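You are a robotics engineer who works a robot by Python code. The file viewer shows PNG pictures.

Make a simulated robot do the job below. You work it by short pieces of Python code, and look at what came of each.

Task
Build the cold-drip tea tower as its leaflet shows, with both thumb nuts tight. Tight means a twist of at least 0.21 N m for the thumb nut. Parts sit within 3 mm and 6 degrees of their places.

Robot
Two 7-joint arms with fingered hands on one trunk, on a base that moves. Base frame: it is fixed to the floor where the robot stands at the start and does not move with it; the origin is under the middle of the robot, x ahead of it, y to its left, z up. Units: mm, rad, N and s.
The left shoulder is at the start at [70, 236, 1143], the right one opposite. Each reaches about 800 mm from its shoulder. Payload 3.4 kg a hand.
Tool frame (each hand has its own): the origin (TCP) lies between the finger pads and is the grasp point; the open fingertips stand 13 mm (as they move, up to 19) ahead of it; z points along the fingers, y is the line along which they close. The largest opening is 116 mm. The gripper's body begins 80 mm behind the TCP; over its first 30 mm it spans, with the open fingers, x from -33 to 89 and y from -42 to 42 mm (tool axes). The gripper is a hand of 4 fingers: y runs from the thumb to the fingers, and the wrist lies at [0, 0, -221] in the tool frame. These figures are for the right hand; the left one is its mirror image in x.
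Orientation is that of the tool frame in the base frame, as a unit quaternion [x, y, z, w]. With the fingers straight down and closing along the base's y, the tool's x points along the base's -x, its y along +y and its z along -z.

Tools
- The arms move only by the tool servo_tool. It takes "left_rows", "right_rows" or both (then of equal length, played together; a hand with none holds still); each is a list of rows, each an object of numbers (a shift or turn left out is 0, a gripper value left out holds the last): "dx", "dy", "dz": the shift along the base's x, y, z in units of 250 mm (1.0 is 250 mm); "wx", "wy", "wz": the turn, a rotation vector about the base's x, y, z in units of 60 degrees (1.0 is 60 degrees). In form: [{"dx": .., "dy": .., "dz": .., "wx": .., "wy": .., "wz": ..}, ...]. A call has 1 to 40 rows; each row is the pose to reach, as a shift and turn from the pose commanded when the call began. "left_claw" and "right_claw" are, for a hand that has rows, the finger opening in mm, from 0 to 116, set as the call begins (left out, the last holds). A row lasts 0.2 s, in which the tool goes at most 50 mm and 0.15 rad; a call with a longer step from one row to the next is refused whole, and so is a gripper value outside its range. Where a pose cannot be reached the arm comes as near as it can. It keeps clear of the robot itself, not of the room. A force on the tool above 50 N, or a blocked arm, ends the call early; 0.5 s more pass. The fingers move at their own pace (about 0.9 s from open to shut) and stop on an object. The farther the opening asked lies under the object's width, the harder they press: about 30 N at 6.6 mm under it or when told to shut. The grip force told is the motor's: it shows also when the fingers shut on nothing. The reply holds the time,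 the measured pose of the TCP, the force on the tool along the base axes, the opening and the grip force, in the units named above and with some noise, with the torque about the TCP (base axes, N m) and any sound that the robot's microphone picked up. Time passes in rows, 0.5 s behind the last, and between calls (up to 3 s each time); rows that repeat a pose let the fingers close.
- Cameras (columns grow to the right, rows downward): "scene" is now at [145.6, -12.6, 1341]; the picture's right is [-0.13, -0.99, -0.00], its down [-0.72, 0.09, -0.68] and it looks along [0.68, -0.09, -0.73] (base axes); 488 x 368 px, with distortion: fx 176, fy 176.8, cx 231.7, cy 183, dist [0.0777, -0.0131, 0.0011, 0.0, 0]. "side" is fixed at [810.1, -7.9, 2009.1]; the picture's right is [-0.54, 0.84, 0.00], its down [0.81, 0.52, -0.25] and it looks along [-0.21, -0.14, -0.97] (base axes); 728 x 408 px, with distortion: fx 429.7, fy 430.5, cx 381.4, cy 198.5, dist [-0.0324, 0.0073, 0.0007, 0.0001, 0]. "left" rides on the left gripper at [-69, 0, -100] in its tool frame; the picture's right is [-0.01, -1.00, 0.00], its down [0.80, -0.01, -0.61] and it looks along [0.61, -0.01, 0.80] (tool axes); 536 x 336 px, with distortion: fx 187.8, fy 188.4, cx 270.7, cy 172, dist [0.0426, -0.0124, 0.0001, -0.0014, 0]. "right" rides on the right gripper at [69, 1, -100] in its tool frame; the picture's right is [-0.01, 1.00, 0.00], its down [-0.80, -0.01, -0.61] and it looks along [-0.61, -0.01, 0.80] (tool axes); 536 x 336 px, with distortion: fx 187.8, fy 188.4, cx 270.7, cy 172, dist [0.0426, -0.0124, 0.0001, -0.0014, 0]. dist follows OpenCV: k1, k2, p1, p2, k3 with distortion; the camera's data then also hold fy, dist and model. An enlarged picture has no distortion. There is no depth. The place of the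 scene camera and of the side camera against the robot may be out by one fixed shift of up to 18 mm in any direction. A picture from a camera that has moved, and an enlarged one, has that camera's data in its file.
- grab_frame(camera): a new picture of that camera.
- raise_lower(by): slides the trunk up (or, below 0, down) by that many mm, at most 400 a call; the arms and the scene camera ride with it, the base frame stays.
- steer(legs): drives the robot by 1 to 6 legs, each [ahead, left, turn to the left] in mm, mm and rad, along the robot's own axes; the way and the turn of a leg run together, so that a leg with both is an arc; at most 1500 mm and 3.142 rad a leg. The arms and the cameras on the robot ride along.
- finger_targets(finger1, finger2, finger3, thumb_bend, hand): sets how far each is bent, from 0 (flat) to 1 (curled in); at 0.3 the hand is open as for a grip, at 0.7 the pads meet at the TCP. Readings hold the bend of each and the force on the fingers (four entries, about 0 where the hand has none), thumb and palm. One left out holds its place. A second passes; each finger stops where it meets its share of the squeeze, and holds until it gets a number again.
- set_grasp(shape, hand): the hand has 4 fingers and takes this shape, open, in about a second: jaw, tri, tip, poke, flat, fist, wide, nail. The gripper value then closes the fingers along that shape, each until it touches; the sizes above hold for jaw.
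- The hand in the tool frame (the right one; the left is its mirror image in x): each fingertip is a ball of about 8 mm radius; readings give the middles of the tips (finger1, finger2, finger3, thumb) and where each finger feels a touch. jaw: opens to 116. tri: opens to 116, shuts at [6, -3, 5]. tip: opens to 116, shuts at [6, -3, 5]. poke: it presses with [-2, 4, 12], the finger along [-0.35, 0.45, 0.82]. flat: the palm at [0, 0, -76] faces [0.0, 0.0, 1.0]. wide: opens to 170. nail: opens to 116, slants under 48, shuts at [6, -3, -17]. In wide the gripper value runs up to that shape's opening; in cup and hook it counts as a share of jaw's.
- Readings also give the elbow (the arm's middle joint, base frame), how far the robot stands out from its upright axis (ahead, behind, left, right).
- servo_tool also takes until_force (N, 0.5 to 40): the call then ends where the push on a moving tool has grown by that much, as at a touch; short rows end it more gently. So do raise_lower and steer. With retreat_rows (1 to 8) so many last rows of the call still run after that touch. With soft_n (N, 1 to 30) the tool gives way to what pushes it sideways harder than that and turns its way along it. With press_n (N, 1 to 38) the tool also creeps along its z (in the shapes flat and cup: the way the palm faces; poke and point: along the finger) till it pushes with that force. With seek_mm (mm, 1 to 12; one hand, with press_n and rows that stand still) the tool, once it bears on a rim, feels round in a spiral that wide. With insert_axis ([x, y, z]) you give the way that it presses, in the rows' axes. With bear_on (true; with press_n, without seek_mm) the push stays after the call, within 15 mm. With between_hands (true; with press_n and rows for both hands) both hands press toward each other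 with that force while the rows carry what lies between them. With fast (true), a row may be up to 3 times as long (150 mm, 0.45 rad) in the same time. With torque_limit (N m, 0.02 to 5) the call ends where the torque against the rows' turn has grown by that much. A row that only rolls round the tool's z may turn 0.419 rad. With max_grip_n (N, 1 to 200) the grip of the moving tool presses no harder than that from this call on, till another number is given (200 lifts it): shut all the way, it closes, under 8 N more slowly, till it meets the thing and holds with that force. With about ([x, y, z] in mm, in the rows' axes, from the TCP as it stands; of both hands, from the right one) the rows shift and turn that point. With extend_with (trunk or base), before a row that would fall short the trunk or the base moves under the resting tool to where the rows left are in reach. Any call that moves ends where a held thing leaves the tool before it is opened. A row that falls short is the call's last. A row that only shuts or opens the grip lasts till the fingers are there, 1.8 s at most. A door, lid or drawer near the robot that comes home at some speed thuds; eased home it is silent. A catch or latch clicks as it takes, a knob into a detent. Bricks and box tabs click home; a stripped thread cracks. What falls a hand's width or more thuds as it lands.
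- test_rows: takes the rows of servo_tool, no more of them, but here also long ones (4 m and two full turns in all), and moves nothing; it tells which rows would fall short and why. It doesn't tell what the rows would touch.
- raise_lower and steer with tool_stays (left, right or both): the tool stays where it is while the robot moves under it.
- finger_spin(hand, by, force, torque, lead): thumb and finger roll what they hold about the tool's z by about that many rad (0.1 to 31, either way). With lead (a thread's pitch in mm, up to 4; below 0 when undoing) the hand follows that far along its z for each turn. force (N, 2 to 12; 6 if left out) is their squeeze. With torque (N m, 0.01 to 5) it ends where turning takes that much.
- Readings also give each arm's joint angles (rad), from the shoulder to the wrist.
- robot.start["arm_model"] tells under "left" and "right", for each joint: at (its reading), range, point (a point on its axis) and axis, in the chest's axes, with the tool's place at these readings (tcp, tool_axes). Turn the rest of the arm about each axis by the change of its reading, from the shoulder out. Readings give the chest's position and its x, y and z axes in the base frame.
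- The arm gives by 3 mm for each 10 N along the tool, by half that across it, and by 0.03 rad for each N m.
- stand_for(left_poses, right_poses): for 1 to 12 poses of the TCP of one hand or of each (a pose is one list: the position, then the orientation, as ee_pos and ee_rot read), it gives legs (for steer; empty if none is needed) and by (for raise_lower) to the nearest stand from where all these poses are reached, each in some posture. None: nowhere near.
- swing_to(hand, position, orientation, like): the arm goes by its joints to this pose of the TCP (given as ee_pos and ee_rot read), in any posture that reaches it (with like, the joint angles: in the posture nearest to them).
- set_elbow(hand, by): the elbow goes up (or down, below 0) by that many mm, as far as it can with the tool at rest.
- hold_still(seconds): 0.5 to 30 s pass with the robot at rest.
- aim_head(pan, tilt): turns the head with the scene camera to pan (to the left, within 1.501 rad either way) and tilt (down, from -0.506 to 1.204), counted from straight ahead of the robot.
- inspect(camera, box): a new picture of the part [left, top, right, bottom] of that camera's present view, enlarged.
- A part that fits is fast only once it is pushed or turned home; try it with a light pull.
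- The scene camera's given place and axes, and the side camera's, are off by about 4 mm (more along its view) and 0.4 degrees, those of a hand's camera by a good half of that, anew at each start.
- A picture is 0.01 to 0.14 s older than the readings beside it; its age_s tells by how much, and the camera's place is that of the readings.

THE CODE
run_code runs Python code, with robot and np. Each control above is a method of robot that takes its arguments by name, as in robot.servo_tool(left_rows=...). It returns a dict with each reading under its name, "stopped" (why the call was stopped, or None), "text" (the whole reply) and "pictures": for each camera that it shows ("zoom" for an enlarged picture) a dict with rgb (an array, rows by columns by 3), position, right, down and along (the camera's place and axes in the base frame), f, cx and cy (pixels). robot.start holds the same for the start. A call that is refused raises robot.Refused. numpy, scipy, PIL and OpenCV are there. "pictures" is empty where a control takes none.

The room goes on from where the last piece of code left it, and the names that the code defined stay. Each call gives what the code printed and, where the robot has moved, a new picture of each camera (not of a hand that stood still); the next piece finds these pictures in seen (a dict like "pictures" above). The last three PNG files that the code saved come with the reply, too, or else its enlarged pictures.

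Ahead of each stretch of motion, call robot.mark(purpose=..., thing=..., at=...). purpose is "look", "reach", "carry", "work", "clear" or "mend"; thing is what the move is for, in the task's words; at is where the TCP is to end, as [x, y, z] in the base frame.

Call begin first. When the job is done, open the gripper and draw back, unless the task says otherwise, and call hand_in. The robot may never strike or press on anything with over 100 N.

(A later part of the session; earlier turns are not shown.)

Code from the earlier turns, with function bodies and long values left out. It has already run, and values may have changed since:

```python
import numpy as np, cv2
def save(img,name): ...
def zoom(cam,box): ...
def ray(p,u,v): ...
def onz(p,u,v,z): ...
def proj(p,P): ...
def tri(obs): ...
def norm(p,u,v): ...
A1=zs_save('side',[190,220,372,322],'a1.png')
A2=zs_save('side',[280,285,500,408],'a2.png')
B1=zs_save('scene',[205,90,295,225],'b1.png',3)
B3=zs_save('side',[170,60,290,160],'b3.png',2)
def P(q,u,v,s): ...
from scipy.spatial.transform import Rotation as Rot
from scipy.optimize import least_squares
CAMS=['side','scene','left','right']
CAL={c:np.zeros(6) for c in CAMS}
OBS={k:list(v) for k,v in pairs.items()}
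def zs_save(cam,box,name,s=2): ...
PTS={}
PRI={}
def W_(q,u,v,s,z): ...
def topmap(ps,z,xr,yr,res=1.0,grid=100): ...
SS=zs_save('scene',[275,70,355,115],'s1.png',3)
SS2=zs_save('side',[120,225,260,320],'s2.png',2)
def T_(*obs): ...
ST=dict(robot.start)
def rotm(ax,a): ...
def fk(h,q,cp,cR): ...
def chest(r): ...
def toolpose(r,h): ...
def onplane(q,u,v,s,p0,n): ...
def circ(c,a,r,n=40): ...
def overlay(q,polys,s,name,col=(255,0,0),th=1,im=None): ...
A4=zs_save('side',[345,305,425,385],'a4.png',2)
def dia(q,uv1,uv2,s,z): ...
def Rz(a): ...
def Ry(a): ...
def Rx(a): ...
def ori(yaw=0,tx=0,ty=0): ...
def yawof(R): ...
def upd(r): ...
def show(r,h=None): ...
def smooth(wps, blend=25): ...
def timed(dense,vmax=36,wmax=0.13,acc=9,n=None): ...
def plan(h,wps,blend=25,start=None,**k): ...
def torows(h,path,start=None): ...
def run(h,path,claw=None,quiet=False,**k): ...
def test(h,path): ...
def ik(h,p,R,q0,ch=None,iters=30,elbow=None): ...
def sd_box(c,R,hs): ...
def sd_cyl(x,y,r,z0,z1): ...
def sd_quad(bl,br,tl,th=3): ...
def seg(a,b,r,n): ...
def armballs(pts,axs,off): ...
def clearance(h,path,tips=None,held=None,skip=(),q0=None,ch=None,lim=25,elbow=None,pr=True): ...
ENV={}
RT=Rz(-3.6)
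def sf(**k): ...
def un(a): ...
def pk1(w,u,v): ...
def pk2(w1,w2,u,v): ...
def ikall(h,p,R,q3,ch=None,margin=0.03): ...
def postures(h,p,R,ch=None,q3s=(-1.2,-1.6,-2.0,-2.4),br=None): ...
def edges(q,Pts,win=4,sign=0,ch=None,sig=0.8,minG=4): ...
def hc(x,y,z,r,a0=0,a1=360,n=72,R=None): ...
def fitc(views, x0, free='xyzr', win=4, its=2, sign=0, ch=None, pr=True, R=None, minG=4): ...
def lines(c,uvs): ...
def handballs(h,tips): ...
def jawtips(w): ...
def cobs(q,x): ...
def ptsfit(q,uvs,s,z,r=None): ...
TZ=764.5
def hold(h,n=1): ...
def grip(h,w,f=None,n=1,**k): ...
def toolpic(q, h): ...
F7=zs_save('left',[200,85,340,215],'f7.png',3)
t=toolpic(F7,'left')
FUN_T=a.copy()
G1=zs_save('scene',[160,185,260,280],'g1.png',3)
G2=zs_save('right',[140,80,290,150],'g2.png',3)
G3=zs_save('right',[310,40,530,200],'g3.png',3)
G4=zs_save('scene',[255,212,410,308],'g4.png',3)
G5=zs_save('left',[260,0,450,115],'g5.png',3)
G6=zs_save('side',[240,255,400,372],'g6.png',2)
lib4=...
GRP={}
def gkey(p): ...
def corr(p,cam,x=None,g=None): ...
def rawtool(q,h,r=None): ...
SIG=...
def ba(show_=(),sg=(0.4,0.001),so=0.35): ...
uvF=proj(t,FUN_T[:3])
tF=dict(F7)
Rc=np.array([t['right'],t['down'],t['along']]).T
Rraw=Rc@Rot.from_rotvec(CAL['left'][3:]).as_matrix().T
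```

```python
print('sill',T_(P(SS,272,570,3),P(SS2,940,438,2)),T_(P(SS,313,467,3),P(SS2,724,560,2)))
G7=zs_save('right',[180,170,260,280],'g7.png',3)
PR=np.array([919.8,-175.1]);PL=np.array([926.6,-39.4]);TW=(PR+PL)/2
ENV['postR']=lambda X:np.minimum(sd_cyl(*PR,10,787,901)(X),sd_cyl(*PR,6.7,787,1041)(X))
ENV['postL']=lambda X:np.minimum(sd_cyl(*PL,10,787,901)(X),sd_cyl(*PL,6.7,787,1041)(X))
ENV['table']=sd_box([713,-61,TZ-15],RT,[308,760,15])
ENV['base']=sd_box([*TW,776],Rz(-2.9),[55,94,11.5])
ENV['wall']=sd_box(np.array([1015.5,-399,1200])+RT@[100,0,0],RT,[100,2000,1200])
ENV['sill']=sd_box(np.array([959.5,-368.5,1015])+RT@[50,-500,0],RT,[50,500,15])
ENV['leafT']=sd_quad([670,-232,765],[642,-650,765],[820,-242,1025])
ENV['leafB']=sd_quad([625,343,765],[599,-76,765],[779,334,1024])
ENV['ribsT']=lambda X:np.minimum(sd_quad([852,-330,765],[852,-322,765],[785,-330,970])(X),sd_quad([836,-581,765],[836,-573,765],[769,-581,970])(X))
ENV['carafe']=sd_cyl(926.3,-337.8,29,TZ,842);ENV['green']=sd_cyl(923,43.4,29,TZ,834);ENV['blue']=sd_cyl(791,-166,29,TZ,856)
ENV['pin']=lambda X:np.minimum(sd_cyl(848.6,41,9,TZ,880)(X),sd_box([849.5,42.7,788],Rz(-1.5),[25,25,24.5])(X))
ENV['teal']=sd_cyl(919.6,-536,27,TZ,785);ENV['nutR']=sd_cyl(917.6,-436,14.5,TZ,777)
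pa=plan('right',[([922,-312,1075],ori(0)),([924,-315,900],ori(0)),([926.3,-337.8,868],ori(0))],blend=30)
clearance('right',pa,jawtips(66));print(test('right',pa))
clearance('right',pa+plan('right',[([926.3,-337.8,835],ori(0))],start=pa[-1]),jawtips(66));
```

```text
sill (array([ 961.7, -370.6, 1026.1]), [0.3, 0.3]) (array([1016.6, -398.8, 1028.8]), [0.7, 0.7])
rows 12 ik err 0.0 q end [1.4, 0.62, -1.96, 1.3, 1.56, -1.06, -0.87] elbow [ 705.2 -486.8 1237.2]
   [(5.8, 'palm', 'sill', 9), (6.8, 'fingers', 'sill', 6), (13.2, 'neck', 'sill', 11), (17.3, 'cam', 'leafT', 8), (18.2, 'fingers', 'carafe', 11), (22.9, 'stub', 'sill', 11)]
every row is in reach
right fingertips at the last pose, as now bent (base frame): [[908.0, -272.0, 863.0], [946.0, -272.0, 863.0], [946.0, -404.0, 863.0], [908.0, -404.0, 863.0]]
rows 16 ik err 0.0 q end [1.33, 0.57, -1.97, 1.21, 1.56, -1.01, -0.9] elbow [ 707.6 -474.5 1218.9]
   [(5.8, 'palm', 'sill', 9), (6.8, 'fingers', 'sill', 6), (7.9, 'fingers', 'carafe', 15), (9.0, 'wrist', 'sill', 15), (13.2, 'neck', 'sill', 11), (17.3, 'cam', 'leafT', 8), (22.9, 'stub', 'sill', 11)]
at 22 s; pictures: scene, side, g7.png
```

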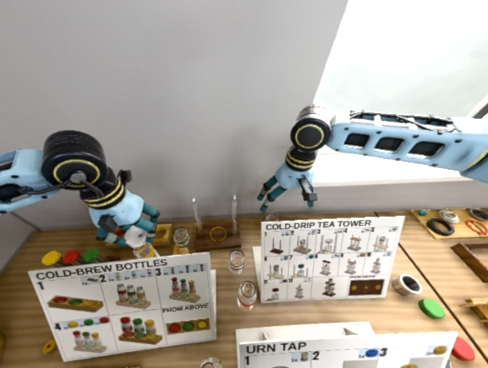

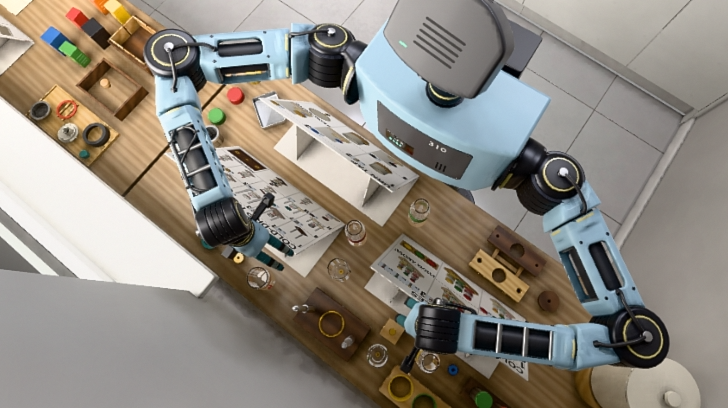

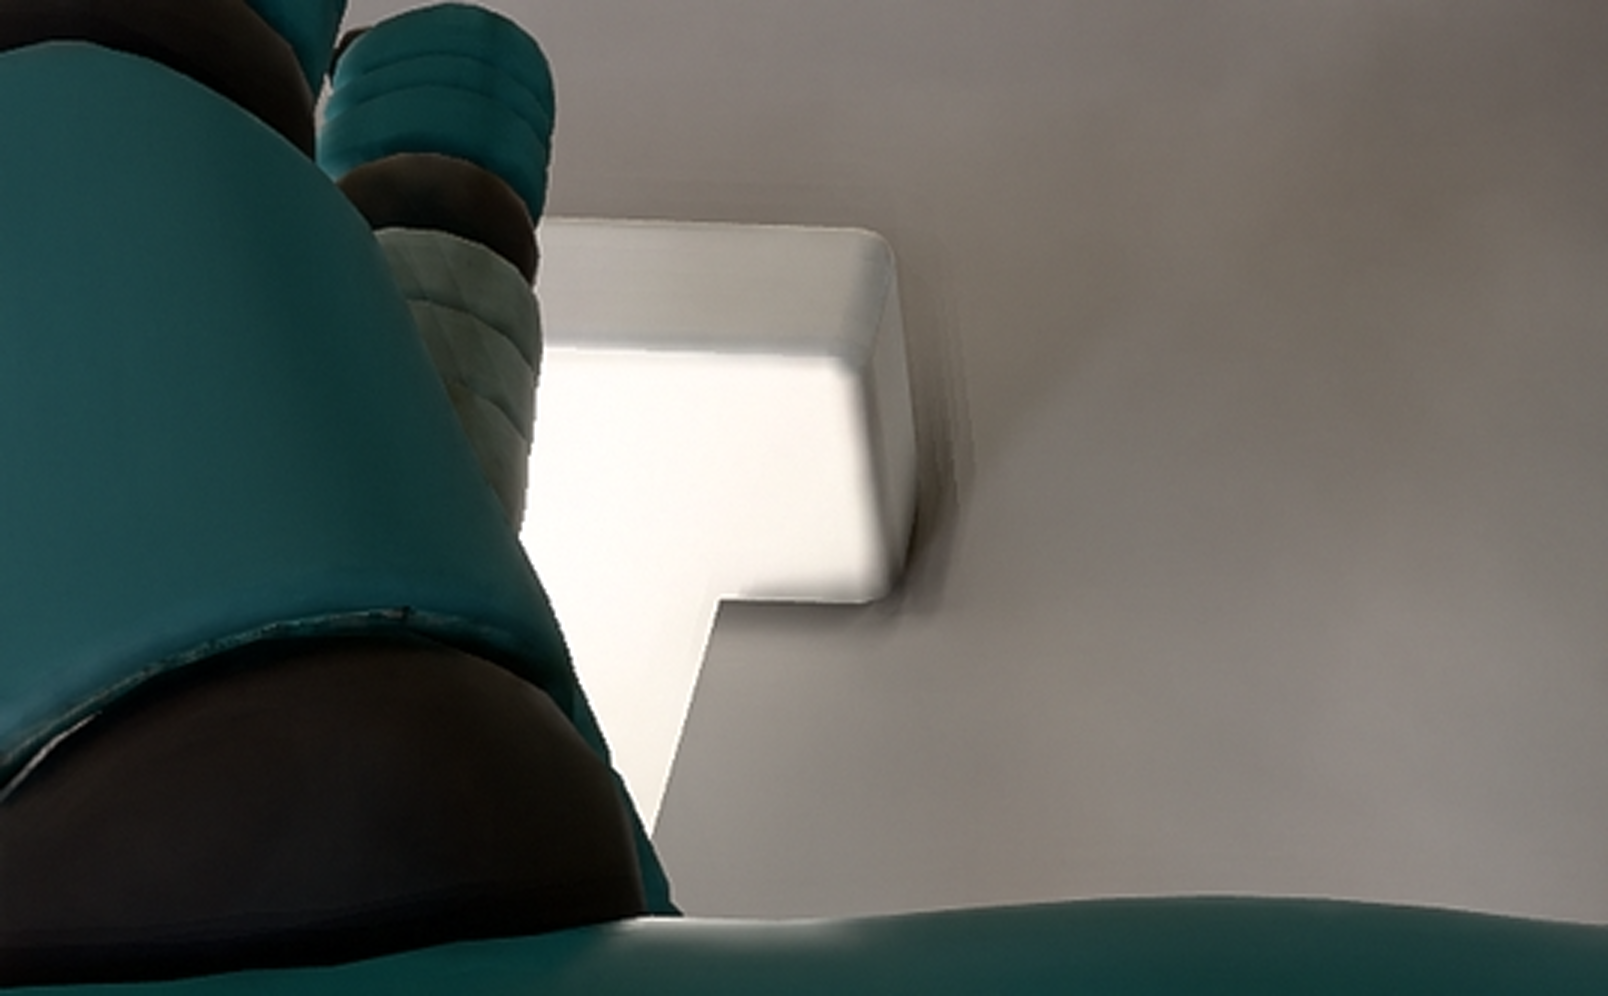

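```python
print('sill',T_(P(SS,272,570,3),P(SS2,940,438,2),P(G7,850,362,3)),T_(P(SS,313,467,3),P(SS2,724,560,2),P(G7,721,600,3)))
robot.mark(purpose='reach',thing='orange-band glass',at=[926,-338,835])
pa=plan('right',[([925,-295,1080],ori(0),40),([925,-295,885],ori(0),25),([926.3,-337.8,862],ori(0))],vmax=32,acc=8)
Q,res=clearance('right',pa,jawtips(64))
r=run('right',pa,claw=64)
K1=zs_save('right',[180,50,360,220],'k1.png',3)
```

```text
sill (array([ 961.7, -370.1, 1026.5]), [0.4, 0.7, 0.8]) (array([1016.6, -399. , 1028.8]), [0.5, 0.8, 0.3])
rows 14 ik err 0.0 q end [1.39, 0.61, -1.96, 1.29, 1.56, -1.05, -0.87] elbow [ 705.8 -484.7 1234.2]
   [(12.4, 'fingers', 'carafe', 12), (13.2, 'neck', 'sill', 13), (14.5, 'palm', 'sill', 11), (14.7, 'fingers', 'sill', 7), (16.8, 'cam', 'leafT', 9), (23.9, 'stub', 'sill', 13), (24.5, 'wrist', 'sill', 13)]
t 25.0 stopped: None
right [ 925.4 -337.5  859.7] yaw -0.0 zaxis [0.004, -0.002, -1.0] F [0.0, -0.4, -0.3] T [0.0, -0.02, -0.02] w 64.3 gf 0.1 jaw
   tips [[19.0, 40.2, 4.8], [-18.7, 40.2, 4.2], [-18.7, -40.0, 4.7], [18.6, -39.4, 5.0]] ff [0.0, 0.0, 0.1, 0.0, 0.0, 0.1] bend [0.48, 0.48, 0.48, 0.48]
   q [1.393, 0.628, -1.963, 1.311, 1.548, -1.051, -0.86] elbow [701.7, -486.9, 1233.1]
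  > right joints allow a turn about the tool's z of: [3.84, -2.094]
  chest [409.9, -109.5, 1286.6] base [405.6, -106.4, -0.008]
at 25 s; pictures: scene, right, side, k1.png
```

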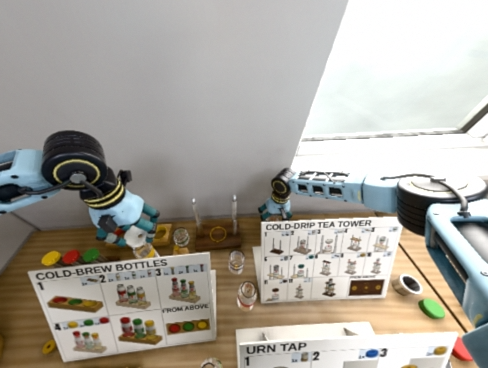

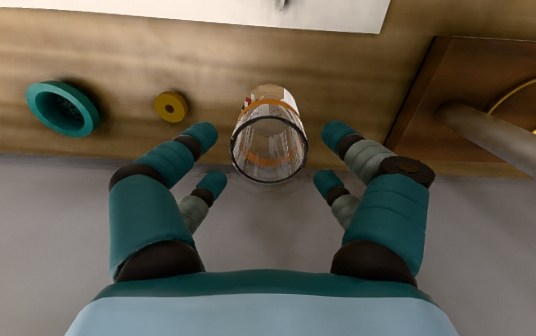

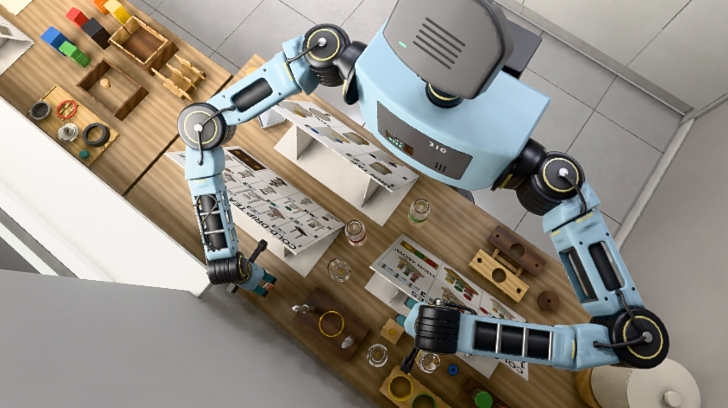

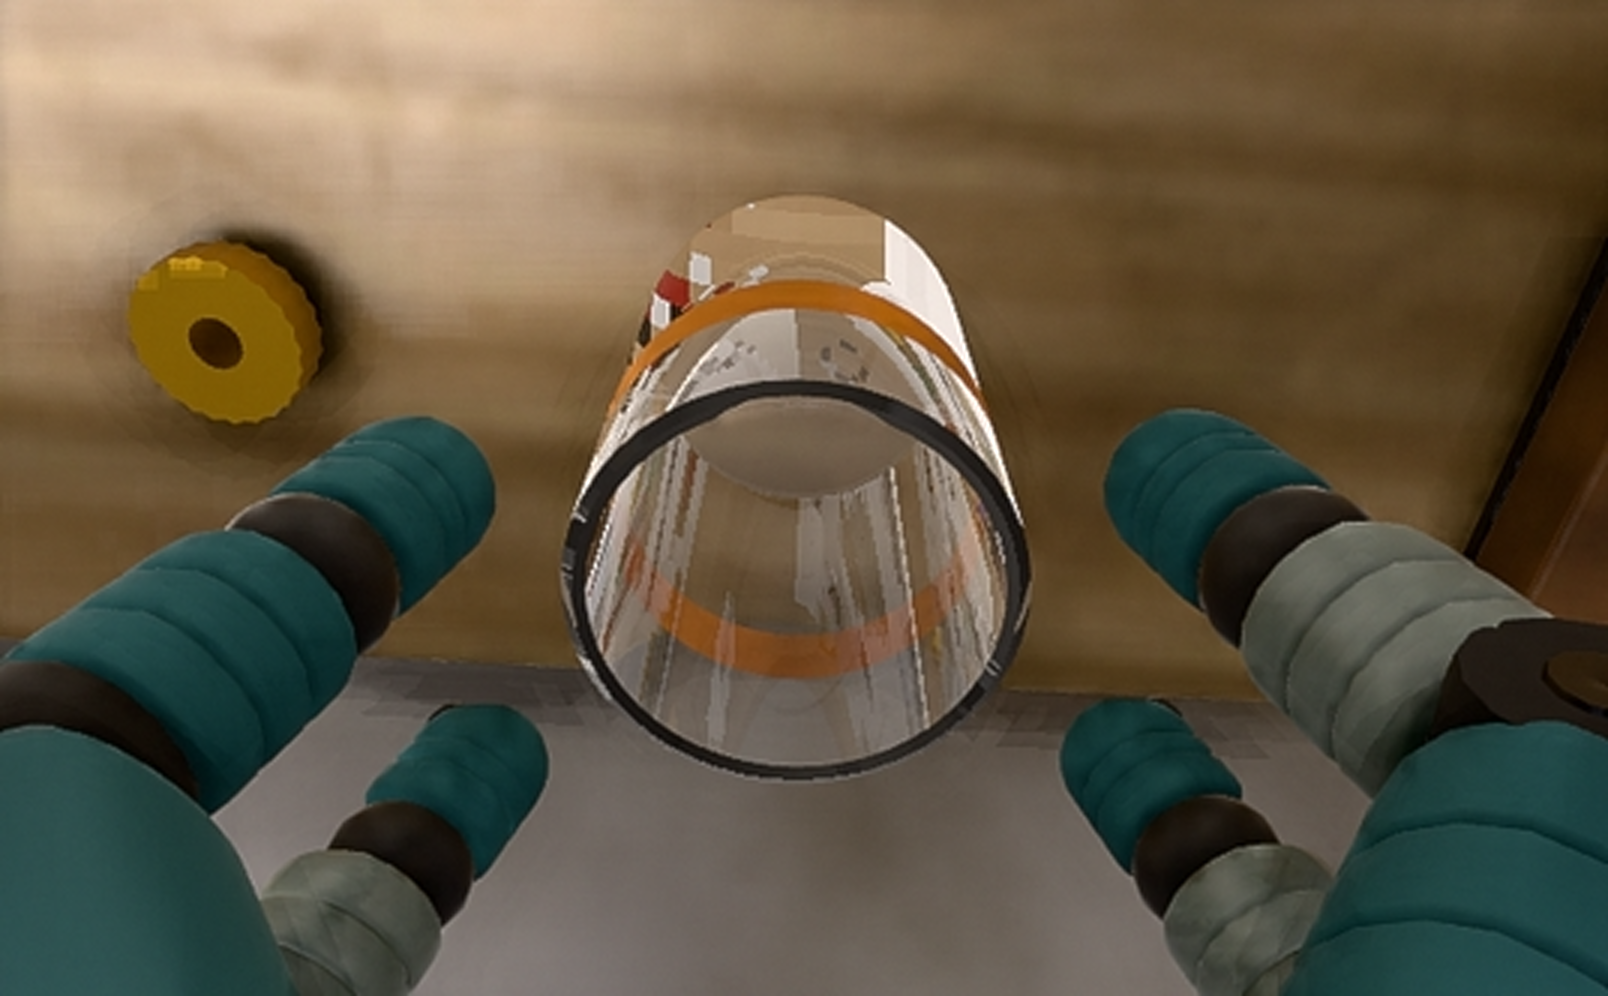

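```python
K2=zs_save('right',[15,65,195,150],'k2.png',3)
K3=zs_save('right',[380,20,536,190],'k3.png',3)
a=ptsfit(K1,[(562,580),(620,440),(800,380),(980,440),(1030,580),(960,722),(800,780),(640,730)],3,842)
a=fitc([(K1,)],a,'xyr',win=2)
ab=ptsfit(K1,[(690,250),(740,207),(806,195),(880,213),(930,260)],3,765.5)
```

```text
ptsfit [929.36, -338.68, 29.43] 0.84
circle [929.46, -338.72, 842.0, 29.01] med res 0.11 n 85
ptsfit [924.68, -337.44, 26.3] 0.26
at 25 s; pictures: k2.png, k3.png
```

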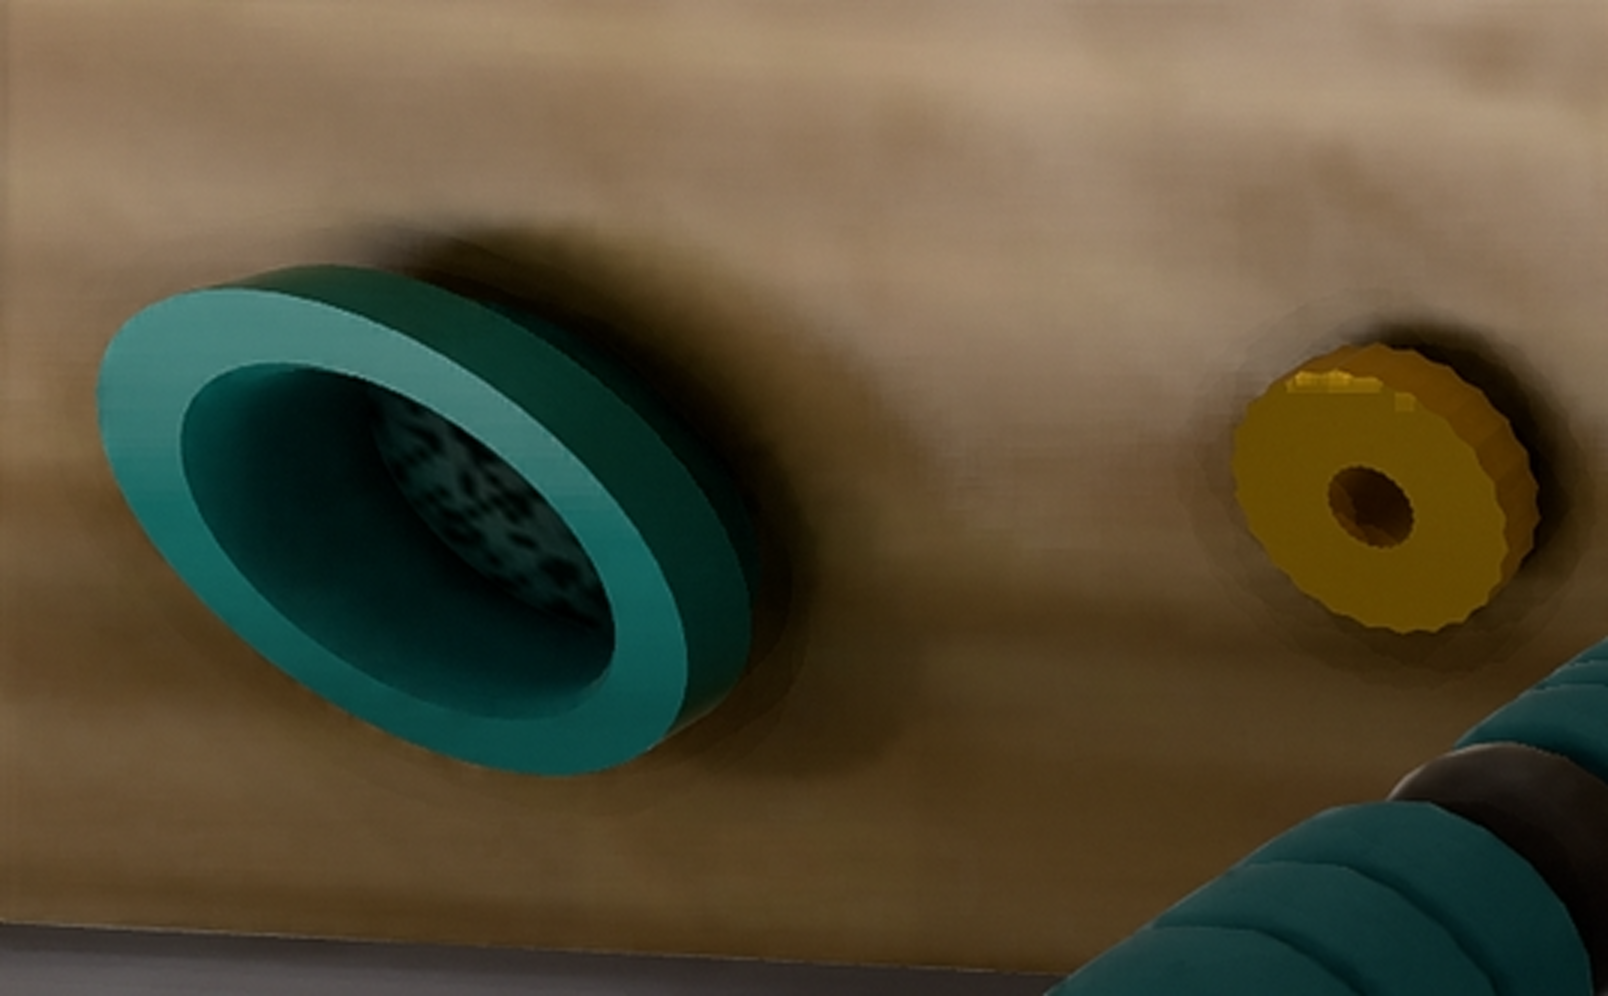

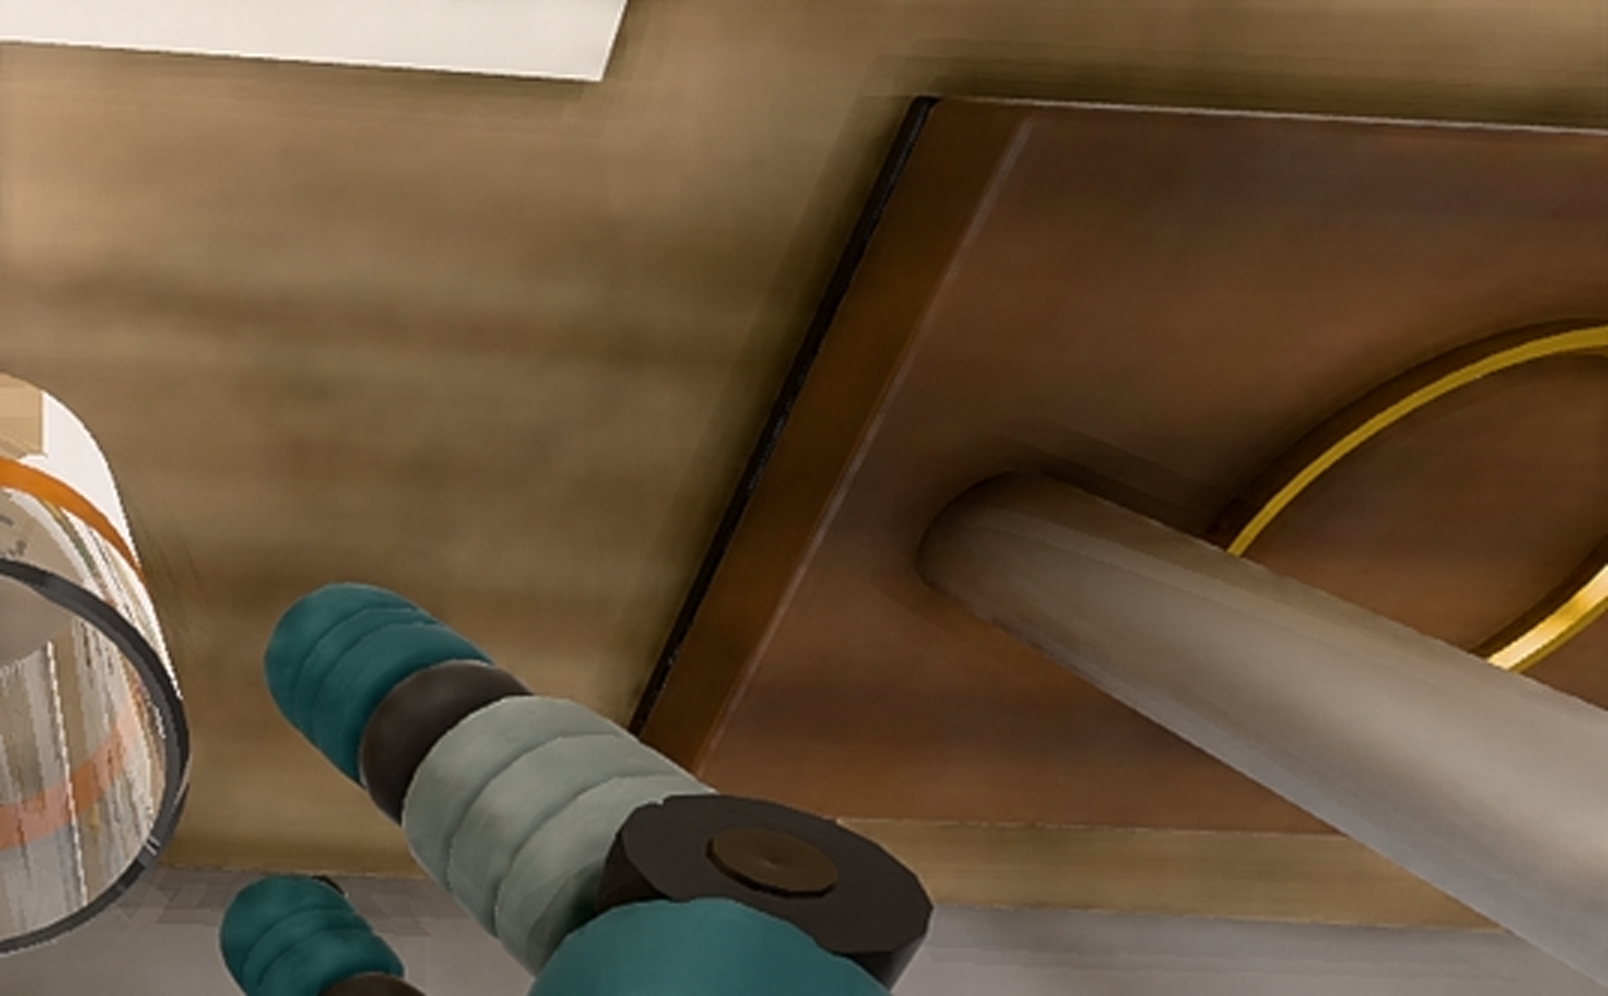

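```python
c1=fitc([(G2,)],[926.3,-337.8,842,28.5],'xyr',win=2);c2=fitc([(G6,)],[926.3,-337.8,842,28.5],'xyr',win=2)
OBS['carafe rim']=[cobs(G2,c1),cobs(G6,c2),cobs(K1,a)]
t1=ptsfit(K2,[(181,440),(280,363),(480,430),(616,630),(510,720),(290,625)],3,783);t1=fitc([(K2,)],t1,'xyr',win=2)
t2=ptsfit(G2,[(193,440),(270,386),(355,430),(386,510),(315,565),(225,520)],3,783);t2=fitc([(G2,)],t2,'xyr',win=2)
t3=ptsfit(SS2,[(851,126),(908,68),(964,126),(908,178)],2,783);t3=fitc([(SS2,)],t3,'xyr',win=2)
OBS['teal']=[cobs(K2,t1),cobs(G2,t2),cobs(SS2,t3)]
OBS['nutR']+=[P(K2,1371,506,3)]
OBS['footT']+=[P(K3,601,80,3)]
ba(['carafe rim','teal','nutR','footT','ring','postR top','postL top','postR sh1','postL sh1'])
z=PTS['teal'][2]
o=ptsfit(K2,[(98,400),(230,289),(500,400),(688,660),(560,775),(250,620)],3,z)
for zz in (z-6,z-8,z-10,z-12): ptsfit(K2,[(330,264),(520,325),(690,480),(751,630)],3,zz,o[3])
```

```text
circle [926.13, -337.7, 842.0, 27.88] med res 0.22 n 57
circle [926.97, -338.29, 842.0, 28.58] med res 0.19 n 81
ptsfit [919.08, -533.62, 19.03] 0.58
circle [919.11, -533.89, 783.0, 18.7] med res 0.05 n 85
ptsfit [917.42, -534.03, 18.78] 0.13
circle [917.68, -534.01, 783.0, 18.76] med res 0.06 n 90
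ptsfit [918.43, -534.58, 19.03] 0.14
circle [918.52, -535.13, 783.0, 18.77] med res 0.09 n 85
postR top [ 920.2 -175.2 1040.1] [0.3 0.3 0.1]
postL top [ 926.6  -39.7 1040.8] [0.1 0.6 0.6 0.2]
postR sh1 [ 919.2 -174.8  899.9] [0.1 0.4 0.8]
blue rim [ 791.1 -166.5  855.4] [0.4 0.4 1.9]
dark c1 [452.4 315.3 786. ] [1.5 0.3 0.6 0.2]
postL sh1 [926.6 -39.  901.2] [0.  0.2 0.1]
ring [ 922.8 -106.1  791.6] [0.6 0.  0.6]
nutR [ 918.2 -437.6  773.6] [0.1 0.1 0.1]
teal [ 919.4 -537.5  780.5] [0.  0.1 0.1]
carafe rim [ 927.2 -338.5  844. ] [1.2 0.1 0.3]
footT [ 861.1 -244.7  763.6] [0.8 0.5 0.  0.1]
base FL [874.1 -10.4 785.9] [0.4 1.9 0.9 0.7]
{'side': ([-7.3, 7.7, -5.0], [0.04, 0.07, 0.29]), 'scene': ([-3.6, -10.5, -1.0], [-0.06, -0.37, -0.06]), 'left': ([2.8, 2.0, 4.0], [0.2, 0.03, -0.19]), 'right': ([0.7, 0.1, -3.2], [0.09, -0.21, 0.15])}
ptsfit [919.25, -536.69, 25.33] 1.56
ptsfit [917.94, -533.36, 20.0] 0.3
ptsfit [918.46, -535.16, 20.0] 0.36
ptsfit [918.97, -536.95, 20.0] 0.43
ptsfit [919.49, -538.75, 20.0] 0.54
at 25 s; pictures: none, as the robot has not moved
```

```python
TZ=763.8
pa=plan('right',[([927,-338.3,838],ori(0))],vmax=6,acc=4)
r=run('right',pa,until_force=5)
if r['stopped'] is None: r=grip('right',0,12)
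K4=zs_save('right',[190,60,350,215],'k4.png',3)
```

```text
t 26.6 stopped: None
right [ 929.  -338.9  840.2] yaw -0.0 zaxis [-0.002, 0.004, -1.0] F [0.3, 0.2, 0.3] T [0.02, -0.02, -0.01] w 64.3 gf 0.1 jaw
   tips [[19.0, 40.2, 4.8], [-18.7, 40.2, 4.2], [-18.7, -40.0, 4.7], [18.6, -39.4, 5.0]] ff [0.0, 0.0, 0.0, 0.1, 0.0, 0.1] bend [0.48, 0.48, 0.48, 0.48]
   q [1.34, 0.59, -1.955, 1.229, 1.552, -1.025, -0.897] elbow [703.0, -478.8, 1220.6]
  > right joints allow a turn about the tool's z of: [3.84, -2.094]
  chest [410.0, -109.5, 1286.6] base [405.6, -106.4, -0.008]
t 28.4 stopped: None
right [ 929.  -339.   839.9] yaw -0.0 zaxis [-0.002, 0.004, -1.0] F [0.2, -0.7, 0.9] T [-0.02, -0.03, 0.02] w 41.5 gf 12.1 jaw
   tips [[19.1, 27.8, 4.7], [-18.4, 28.9, 4.2], [-19.6, -28.5, 4.0], [18.9, -27.4, 4.1]] ff [10.3, 10.2, 9.6, 0.0, 10.2, 0.0] bend [0.56, 0.56, 0.56, 0.56]
   q [1.34, 0.59, -1.955, 1.23, 1.552, -1.023, -0.895] elbow [703.0, -478.8, 1220.6]
  > right joints allow a turn about the tool's z of: [3.84, -2.094]
  chest [410.1, -109.6, 1286.6] base [405.6, -106.4, -0.008]
at 28 s; pictures: scene, right, side, k4.png
```

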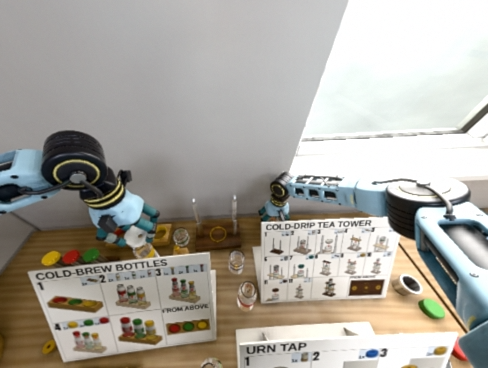

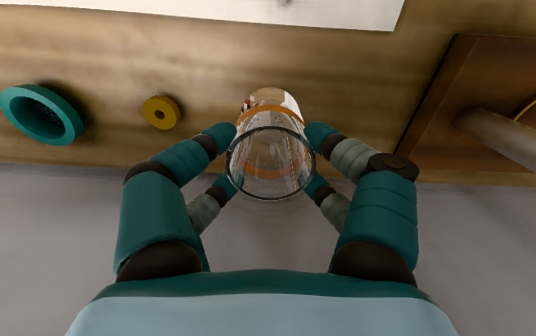

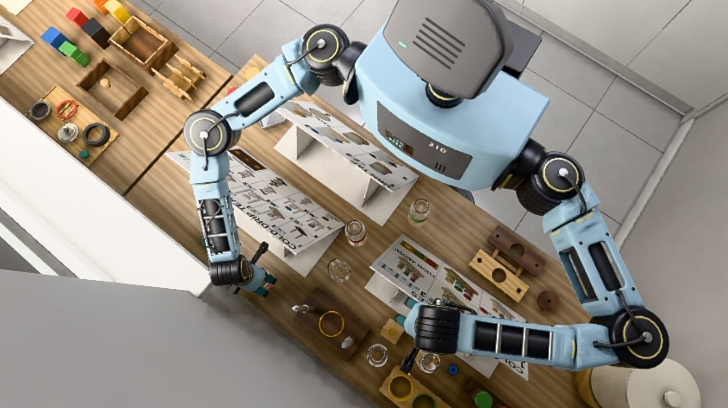

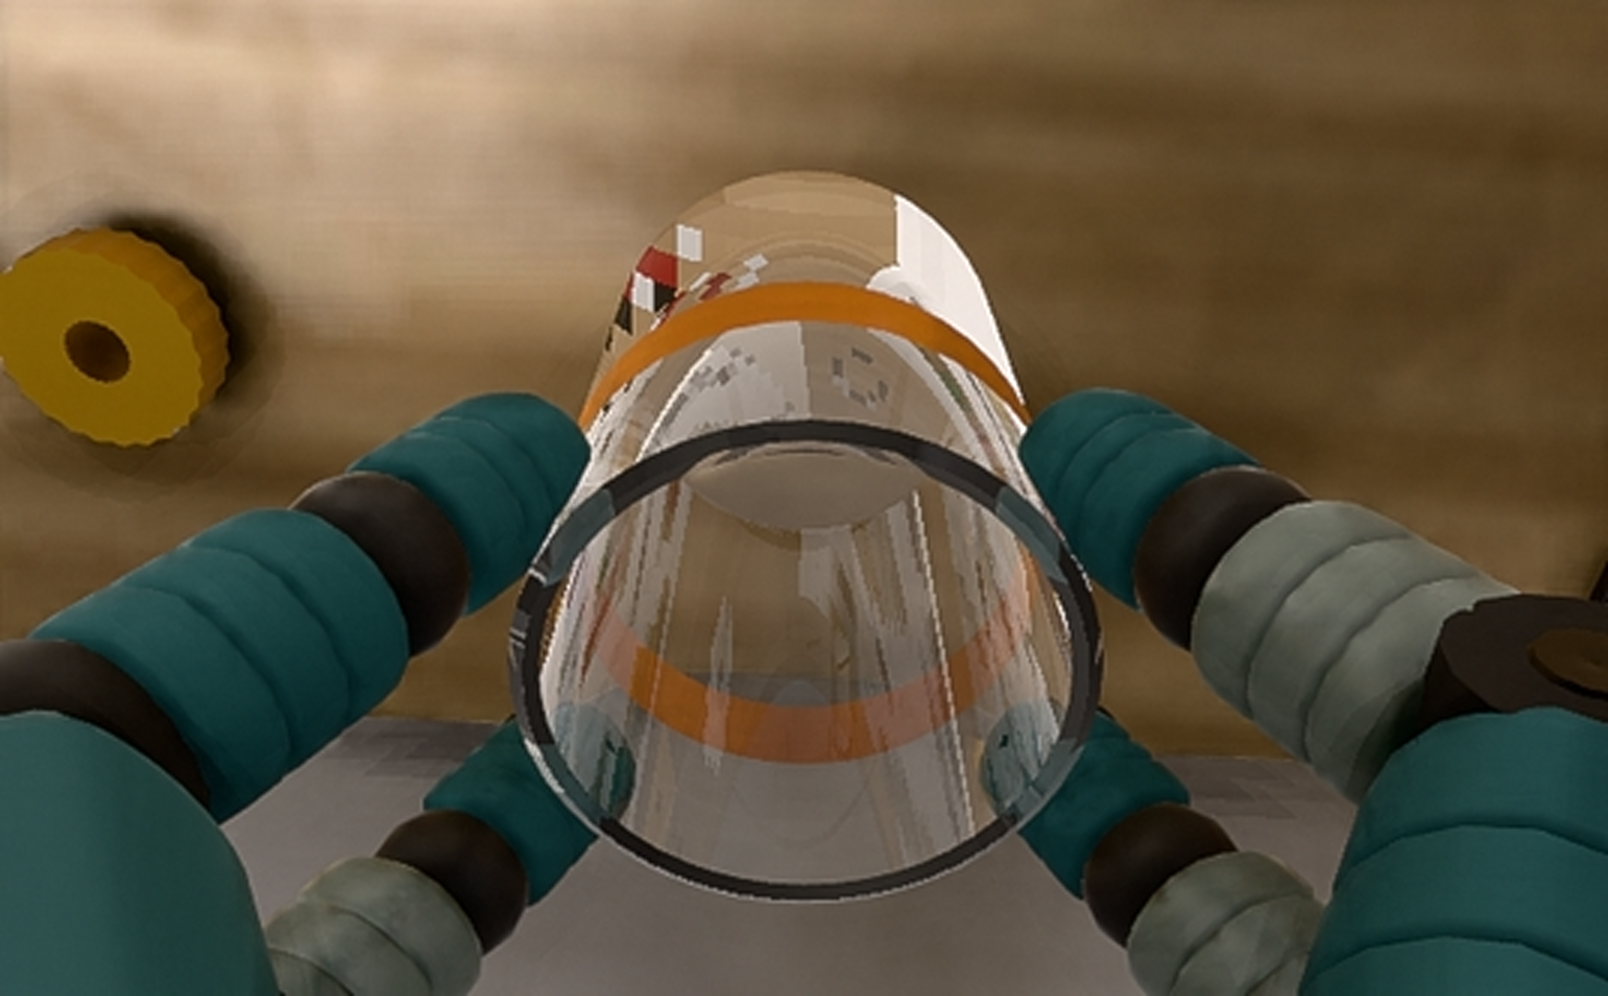

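```python
lib5=r'''
EST={h:toolpose(ST,h) for h in('left','right')}
def plan(h,wps,blend=25,start=None,tail=0,**k):
    pa=timed(smooth([start or EST[h]]+list(wps),blend),**k);return pa+[pa[-1]]*tail
def fuse(h,pred,k,kr=0.3):
    p,R=toolpose(ST,h)
    if pred is None or np.linalg.norm(p-pred[0])>6: EST[h]=(p,R);return
    EST[h]=(pred[0]+k*(p-pred[0]),Rot.from_rotvec(kr*Rot.from_matrix(R@pred[1].T).as_rotvec()).as_matrix()@pred[1])
def run(h,path,claw=None,quiet=False,k=None,**kw):
    a={h+'_rows':torows(h,path,EST[h])}
    if claw is not None: a[h+'_claw']=float(claw)
    r=upd(robot.servo_tool(**a,**kw))
    last=np.linalg.norm(path[-1][0]-(path[-3][0] if len(path)>2 else EST[h][0]))
    fuse(h,None if r['stopped'] else path[-1],(0.5 if last<8 else 0.15) if k is None else k)
    if not quiet: show(r,h);print('  est',EST[h][0])
    return r
def test(h,path): return robot.test_rows(**{h+'_rows':torows(h,path,EST[h])})['text'].split('\n')[0]
def grip(h,w,f=None,n=1,**k):
    a={h+'_rows':[dict(dx=0.)]*n,h+'_claw':float(w)}
    if f is not None: a['max_grip_n']=f
    r=upd(robot.servo_tool(**a,**k));fuse(h,None if r['stopped'] else EST[h],0.6);show(r,h);return r
def cylballs(r,z0,z1,x=0,y=0):
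    return [[x+(r-4)*np.cos(a),y+(r-4)*np.sin(a),z,4] for a in np.linspace(0,6.28,20,endpoint=False) for z in np.linspace(z0+4,z1-4,max(2,int((z1-z0)/12)))]
'''
open('lib5.py','w').write(lib5);exec(lib5)
tK=toolpic(K4,'right');a=ptsfit(tK,[(507,640),(600,490),(800,421),(1010,485),(1104,640),(1020,825),(810,902),(590,825)],3,-4);a=fitc([(tK,)],a,'xyr',win=2)
rk=rawtool(K4,'right');OBS['carafe in hand']=[(rk,*[float(v) for v in proj(tK,a[:3])])];PRI['carafe in hand']=(np.array([0,0.2,-4.]),np.array([0.3,0.3,1.0]))
OBS['nutR']+=[P(K4,97,351,3)]
ba(['carafe in hand','ring','postR top','postL top','nutR','carafe rim'])
del ENV['carafe']
TW=np.array([922.9,-106.6])
robot.mark(purpose='carry',thing='orange-band glass',at=[*TW,863])
pa=plan('right',[([928,-338,858],ori(0),12),([926,-295,885],ori(0),20),([925,-290,1140],ori(0),60),([*TW,1150],ori(-3),45),([*TW,882],ori(-3))],vmax=34,acc=7,tail=1)
clearance('right',pa,held=cylballs(29,-4,76));print(test('right',pa))
```

```text
ptsfit [0.41, 0.6, 29.09] 0.35
circle [0.65, 0.58, -4.0, 28.91] med res 0.12 n 84
postR top [ 920.5 -175.5 1040.6] [0.3 0.3 0.1]
postL top [ 926.9  -40.  1041.3] [0.1 0.6 0.6 0.2]
blue rim [ 791.4 -166.8  855.8] [0.4 0.4 1.9]
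dark c1 [452.8 315.2 786.3] [1.5 0.3 0.6 0.2]
ring [ 923.1 -106.4  792. ] [0.6 0.  0.6]
nutR [ 918.4 -437.8  774.5] [0.1 0.  0.1 0.1]
carafe rim [ 927.5 -338.8  844.6] [1.2 0.1 0.3]
base FL [874.5 -10.6 786.3] [0.4 1.9 0.9 0.7]
carafe in hand [ 0.   0.2 -3.9] [0.1]
{'side': ([-7.5, 7.6, -5.7], [0.04, 0.07, 0.3]), 'scene': ([-3.6, -11.0, -1.2], [-0.05, -0.36, -0.06]), 'left': ([2.9, 2.0, 3.4], [0.21, 0.03, -0.17]), 'right': ([0.4, 0.5, -3.5], [0.08, -0.22, 0.16])}
rows 27 ik err 0.0 q end [1.38, -0.0, -1.94, 0.95, 1.63, -1.16, -0.55] elbow [ 741.8 -320.  1224.1]
   [(4.8, 'held', 'table', 0), (9.1, 'fingers', 'postL', 20), (10.0, 'fingers', 'postR', 26), (10.3, 'neck', 'sill', 0), (10.3, 'wrist', 'sill', 0), (15.8, 'palm', 'sill', 2), (17.6, 'cam', 'leafT', 4), (18.5, 'held', 'base', 25), (18.6, 'palm', 'postL', 21), (19.9, 'palm', 'postR', 26), (20.1, 'fingers', 'sill', 6)]
every row is in reach
at 28 s; pictures: scene, side
```

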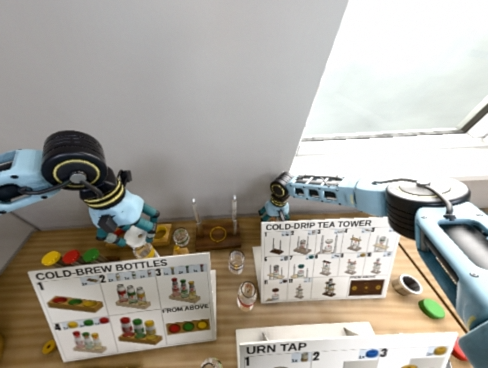

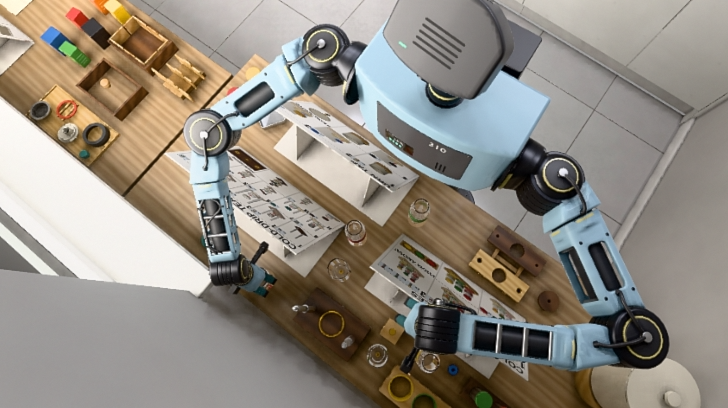

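```python
r=run('right',pa)
K5=zs_save('right',[190,50,350,215],'k5.png',3)
K6=zs_save('scene',[180,190,260,270],'k6.png',3)
```

```text
t 35.2 stopped: None
right [ 921.6 -106.9  882.6] yaw -2.9 zaxis [-0.0, -0.004, -1.0] F [0.0, -0.4, -1.3] T [0.02, -0.02, 0.01] w 40.8 gf 12.3 jaw
   tips [[19.1, 27.8, 4.7], [-19.1, 27.5, 3.2], [-19.6, -28.5, 4.0], [18.9, -27.4, 4.1]] ff [11.6, 11.9, 11.9, 0.0, 11.6, 0.0] bend [0.56, 0.56, 0.56, 0.56]
   q [1.379, 0.009, -1.929, 0.976, 1.606, -1.168, -0.532] elbow [740.4, -324.7, 1223.1]
  > right joints allow a turn about the tool's z of: [3.491, -2.443]
  chest [408.8, -108.9, 1287.1] base [405.6, -106.4, -0.008]
  est [ 922.2 -106.8  882.3]
at 35 s; pictures: scene, right, side, k5.png, k6.png
```

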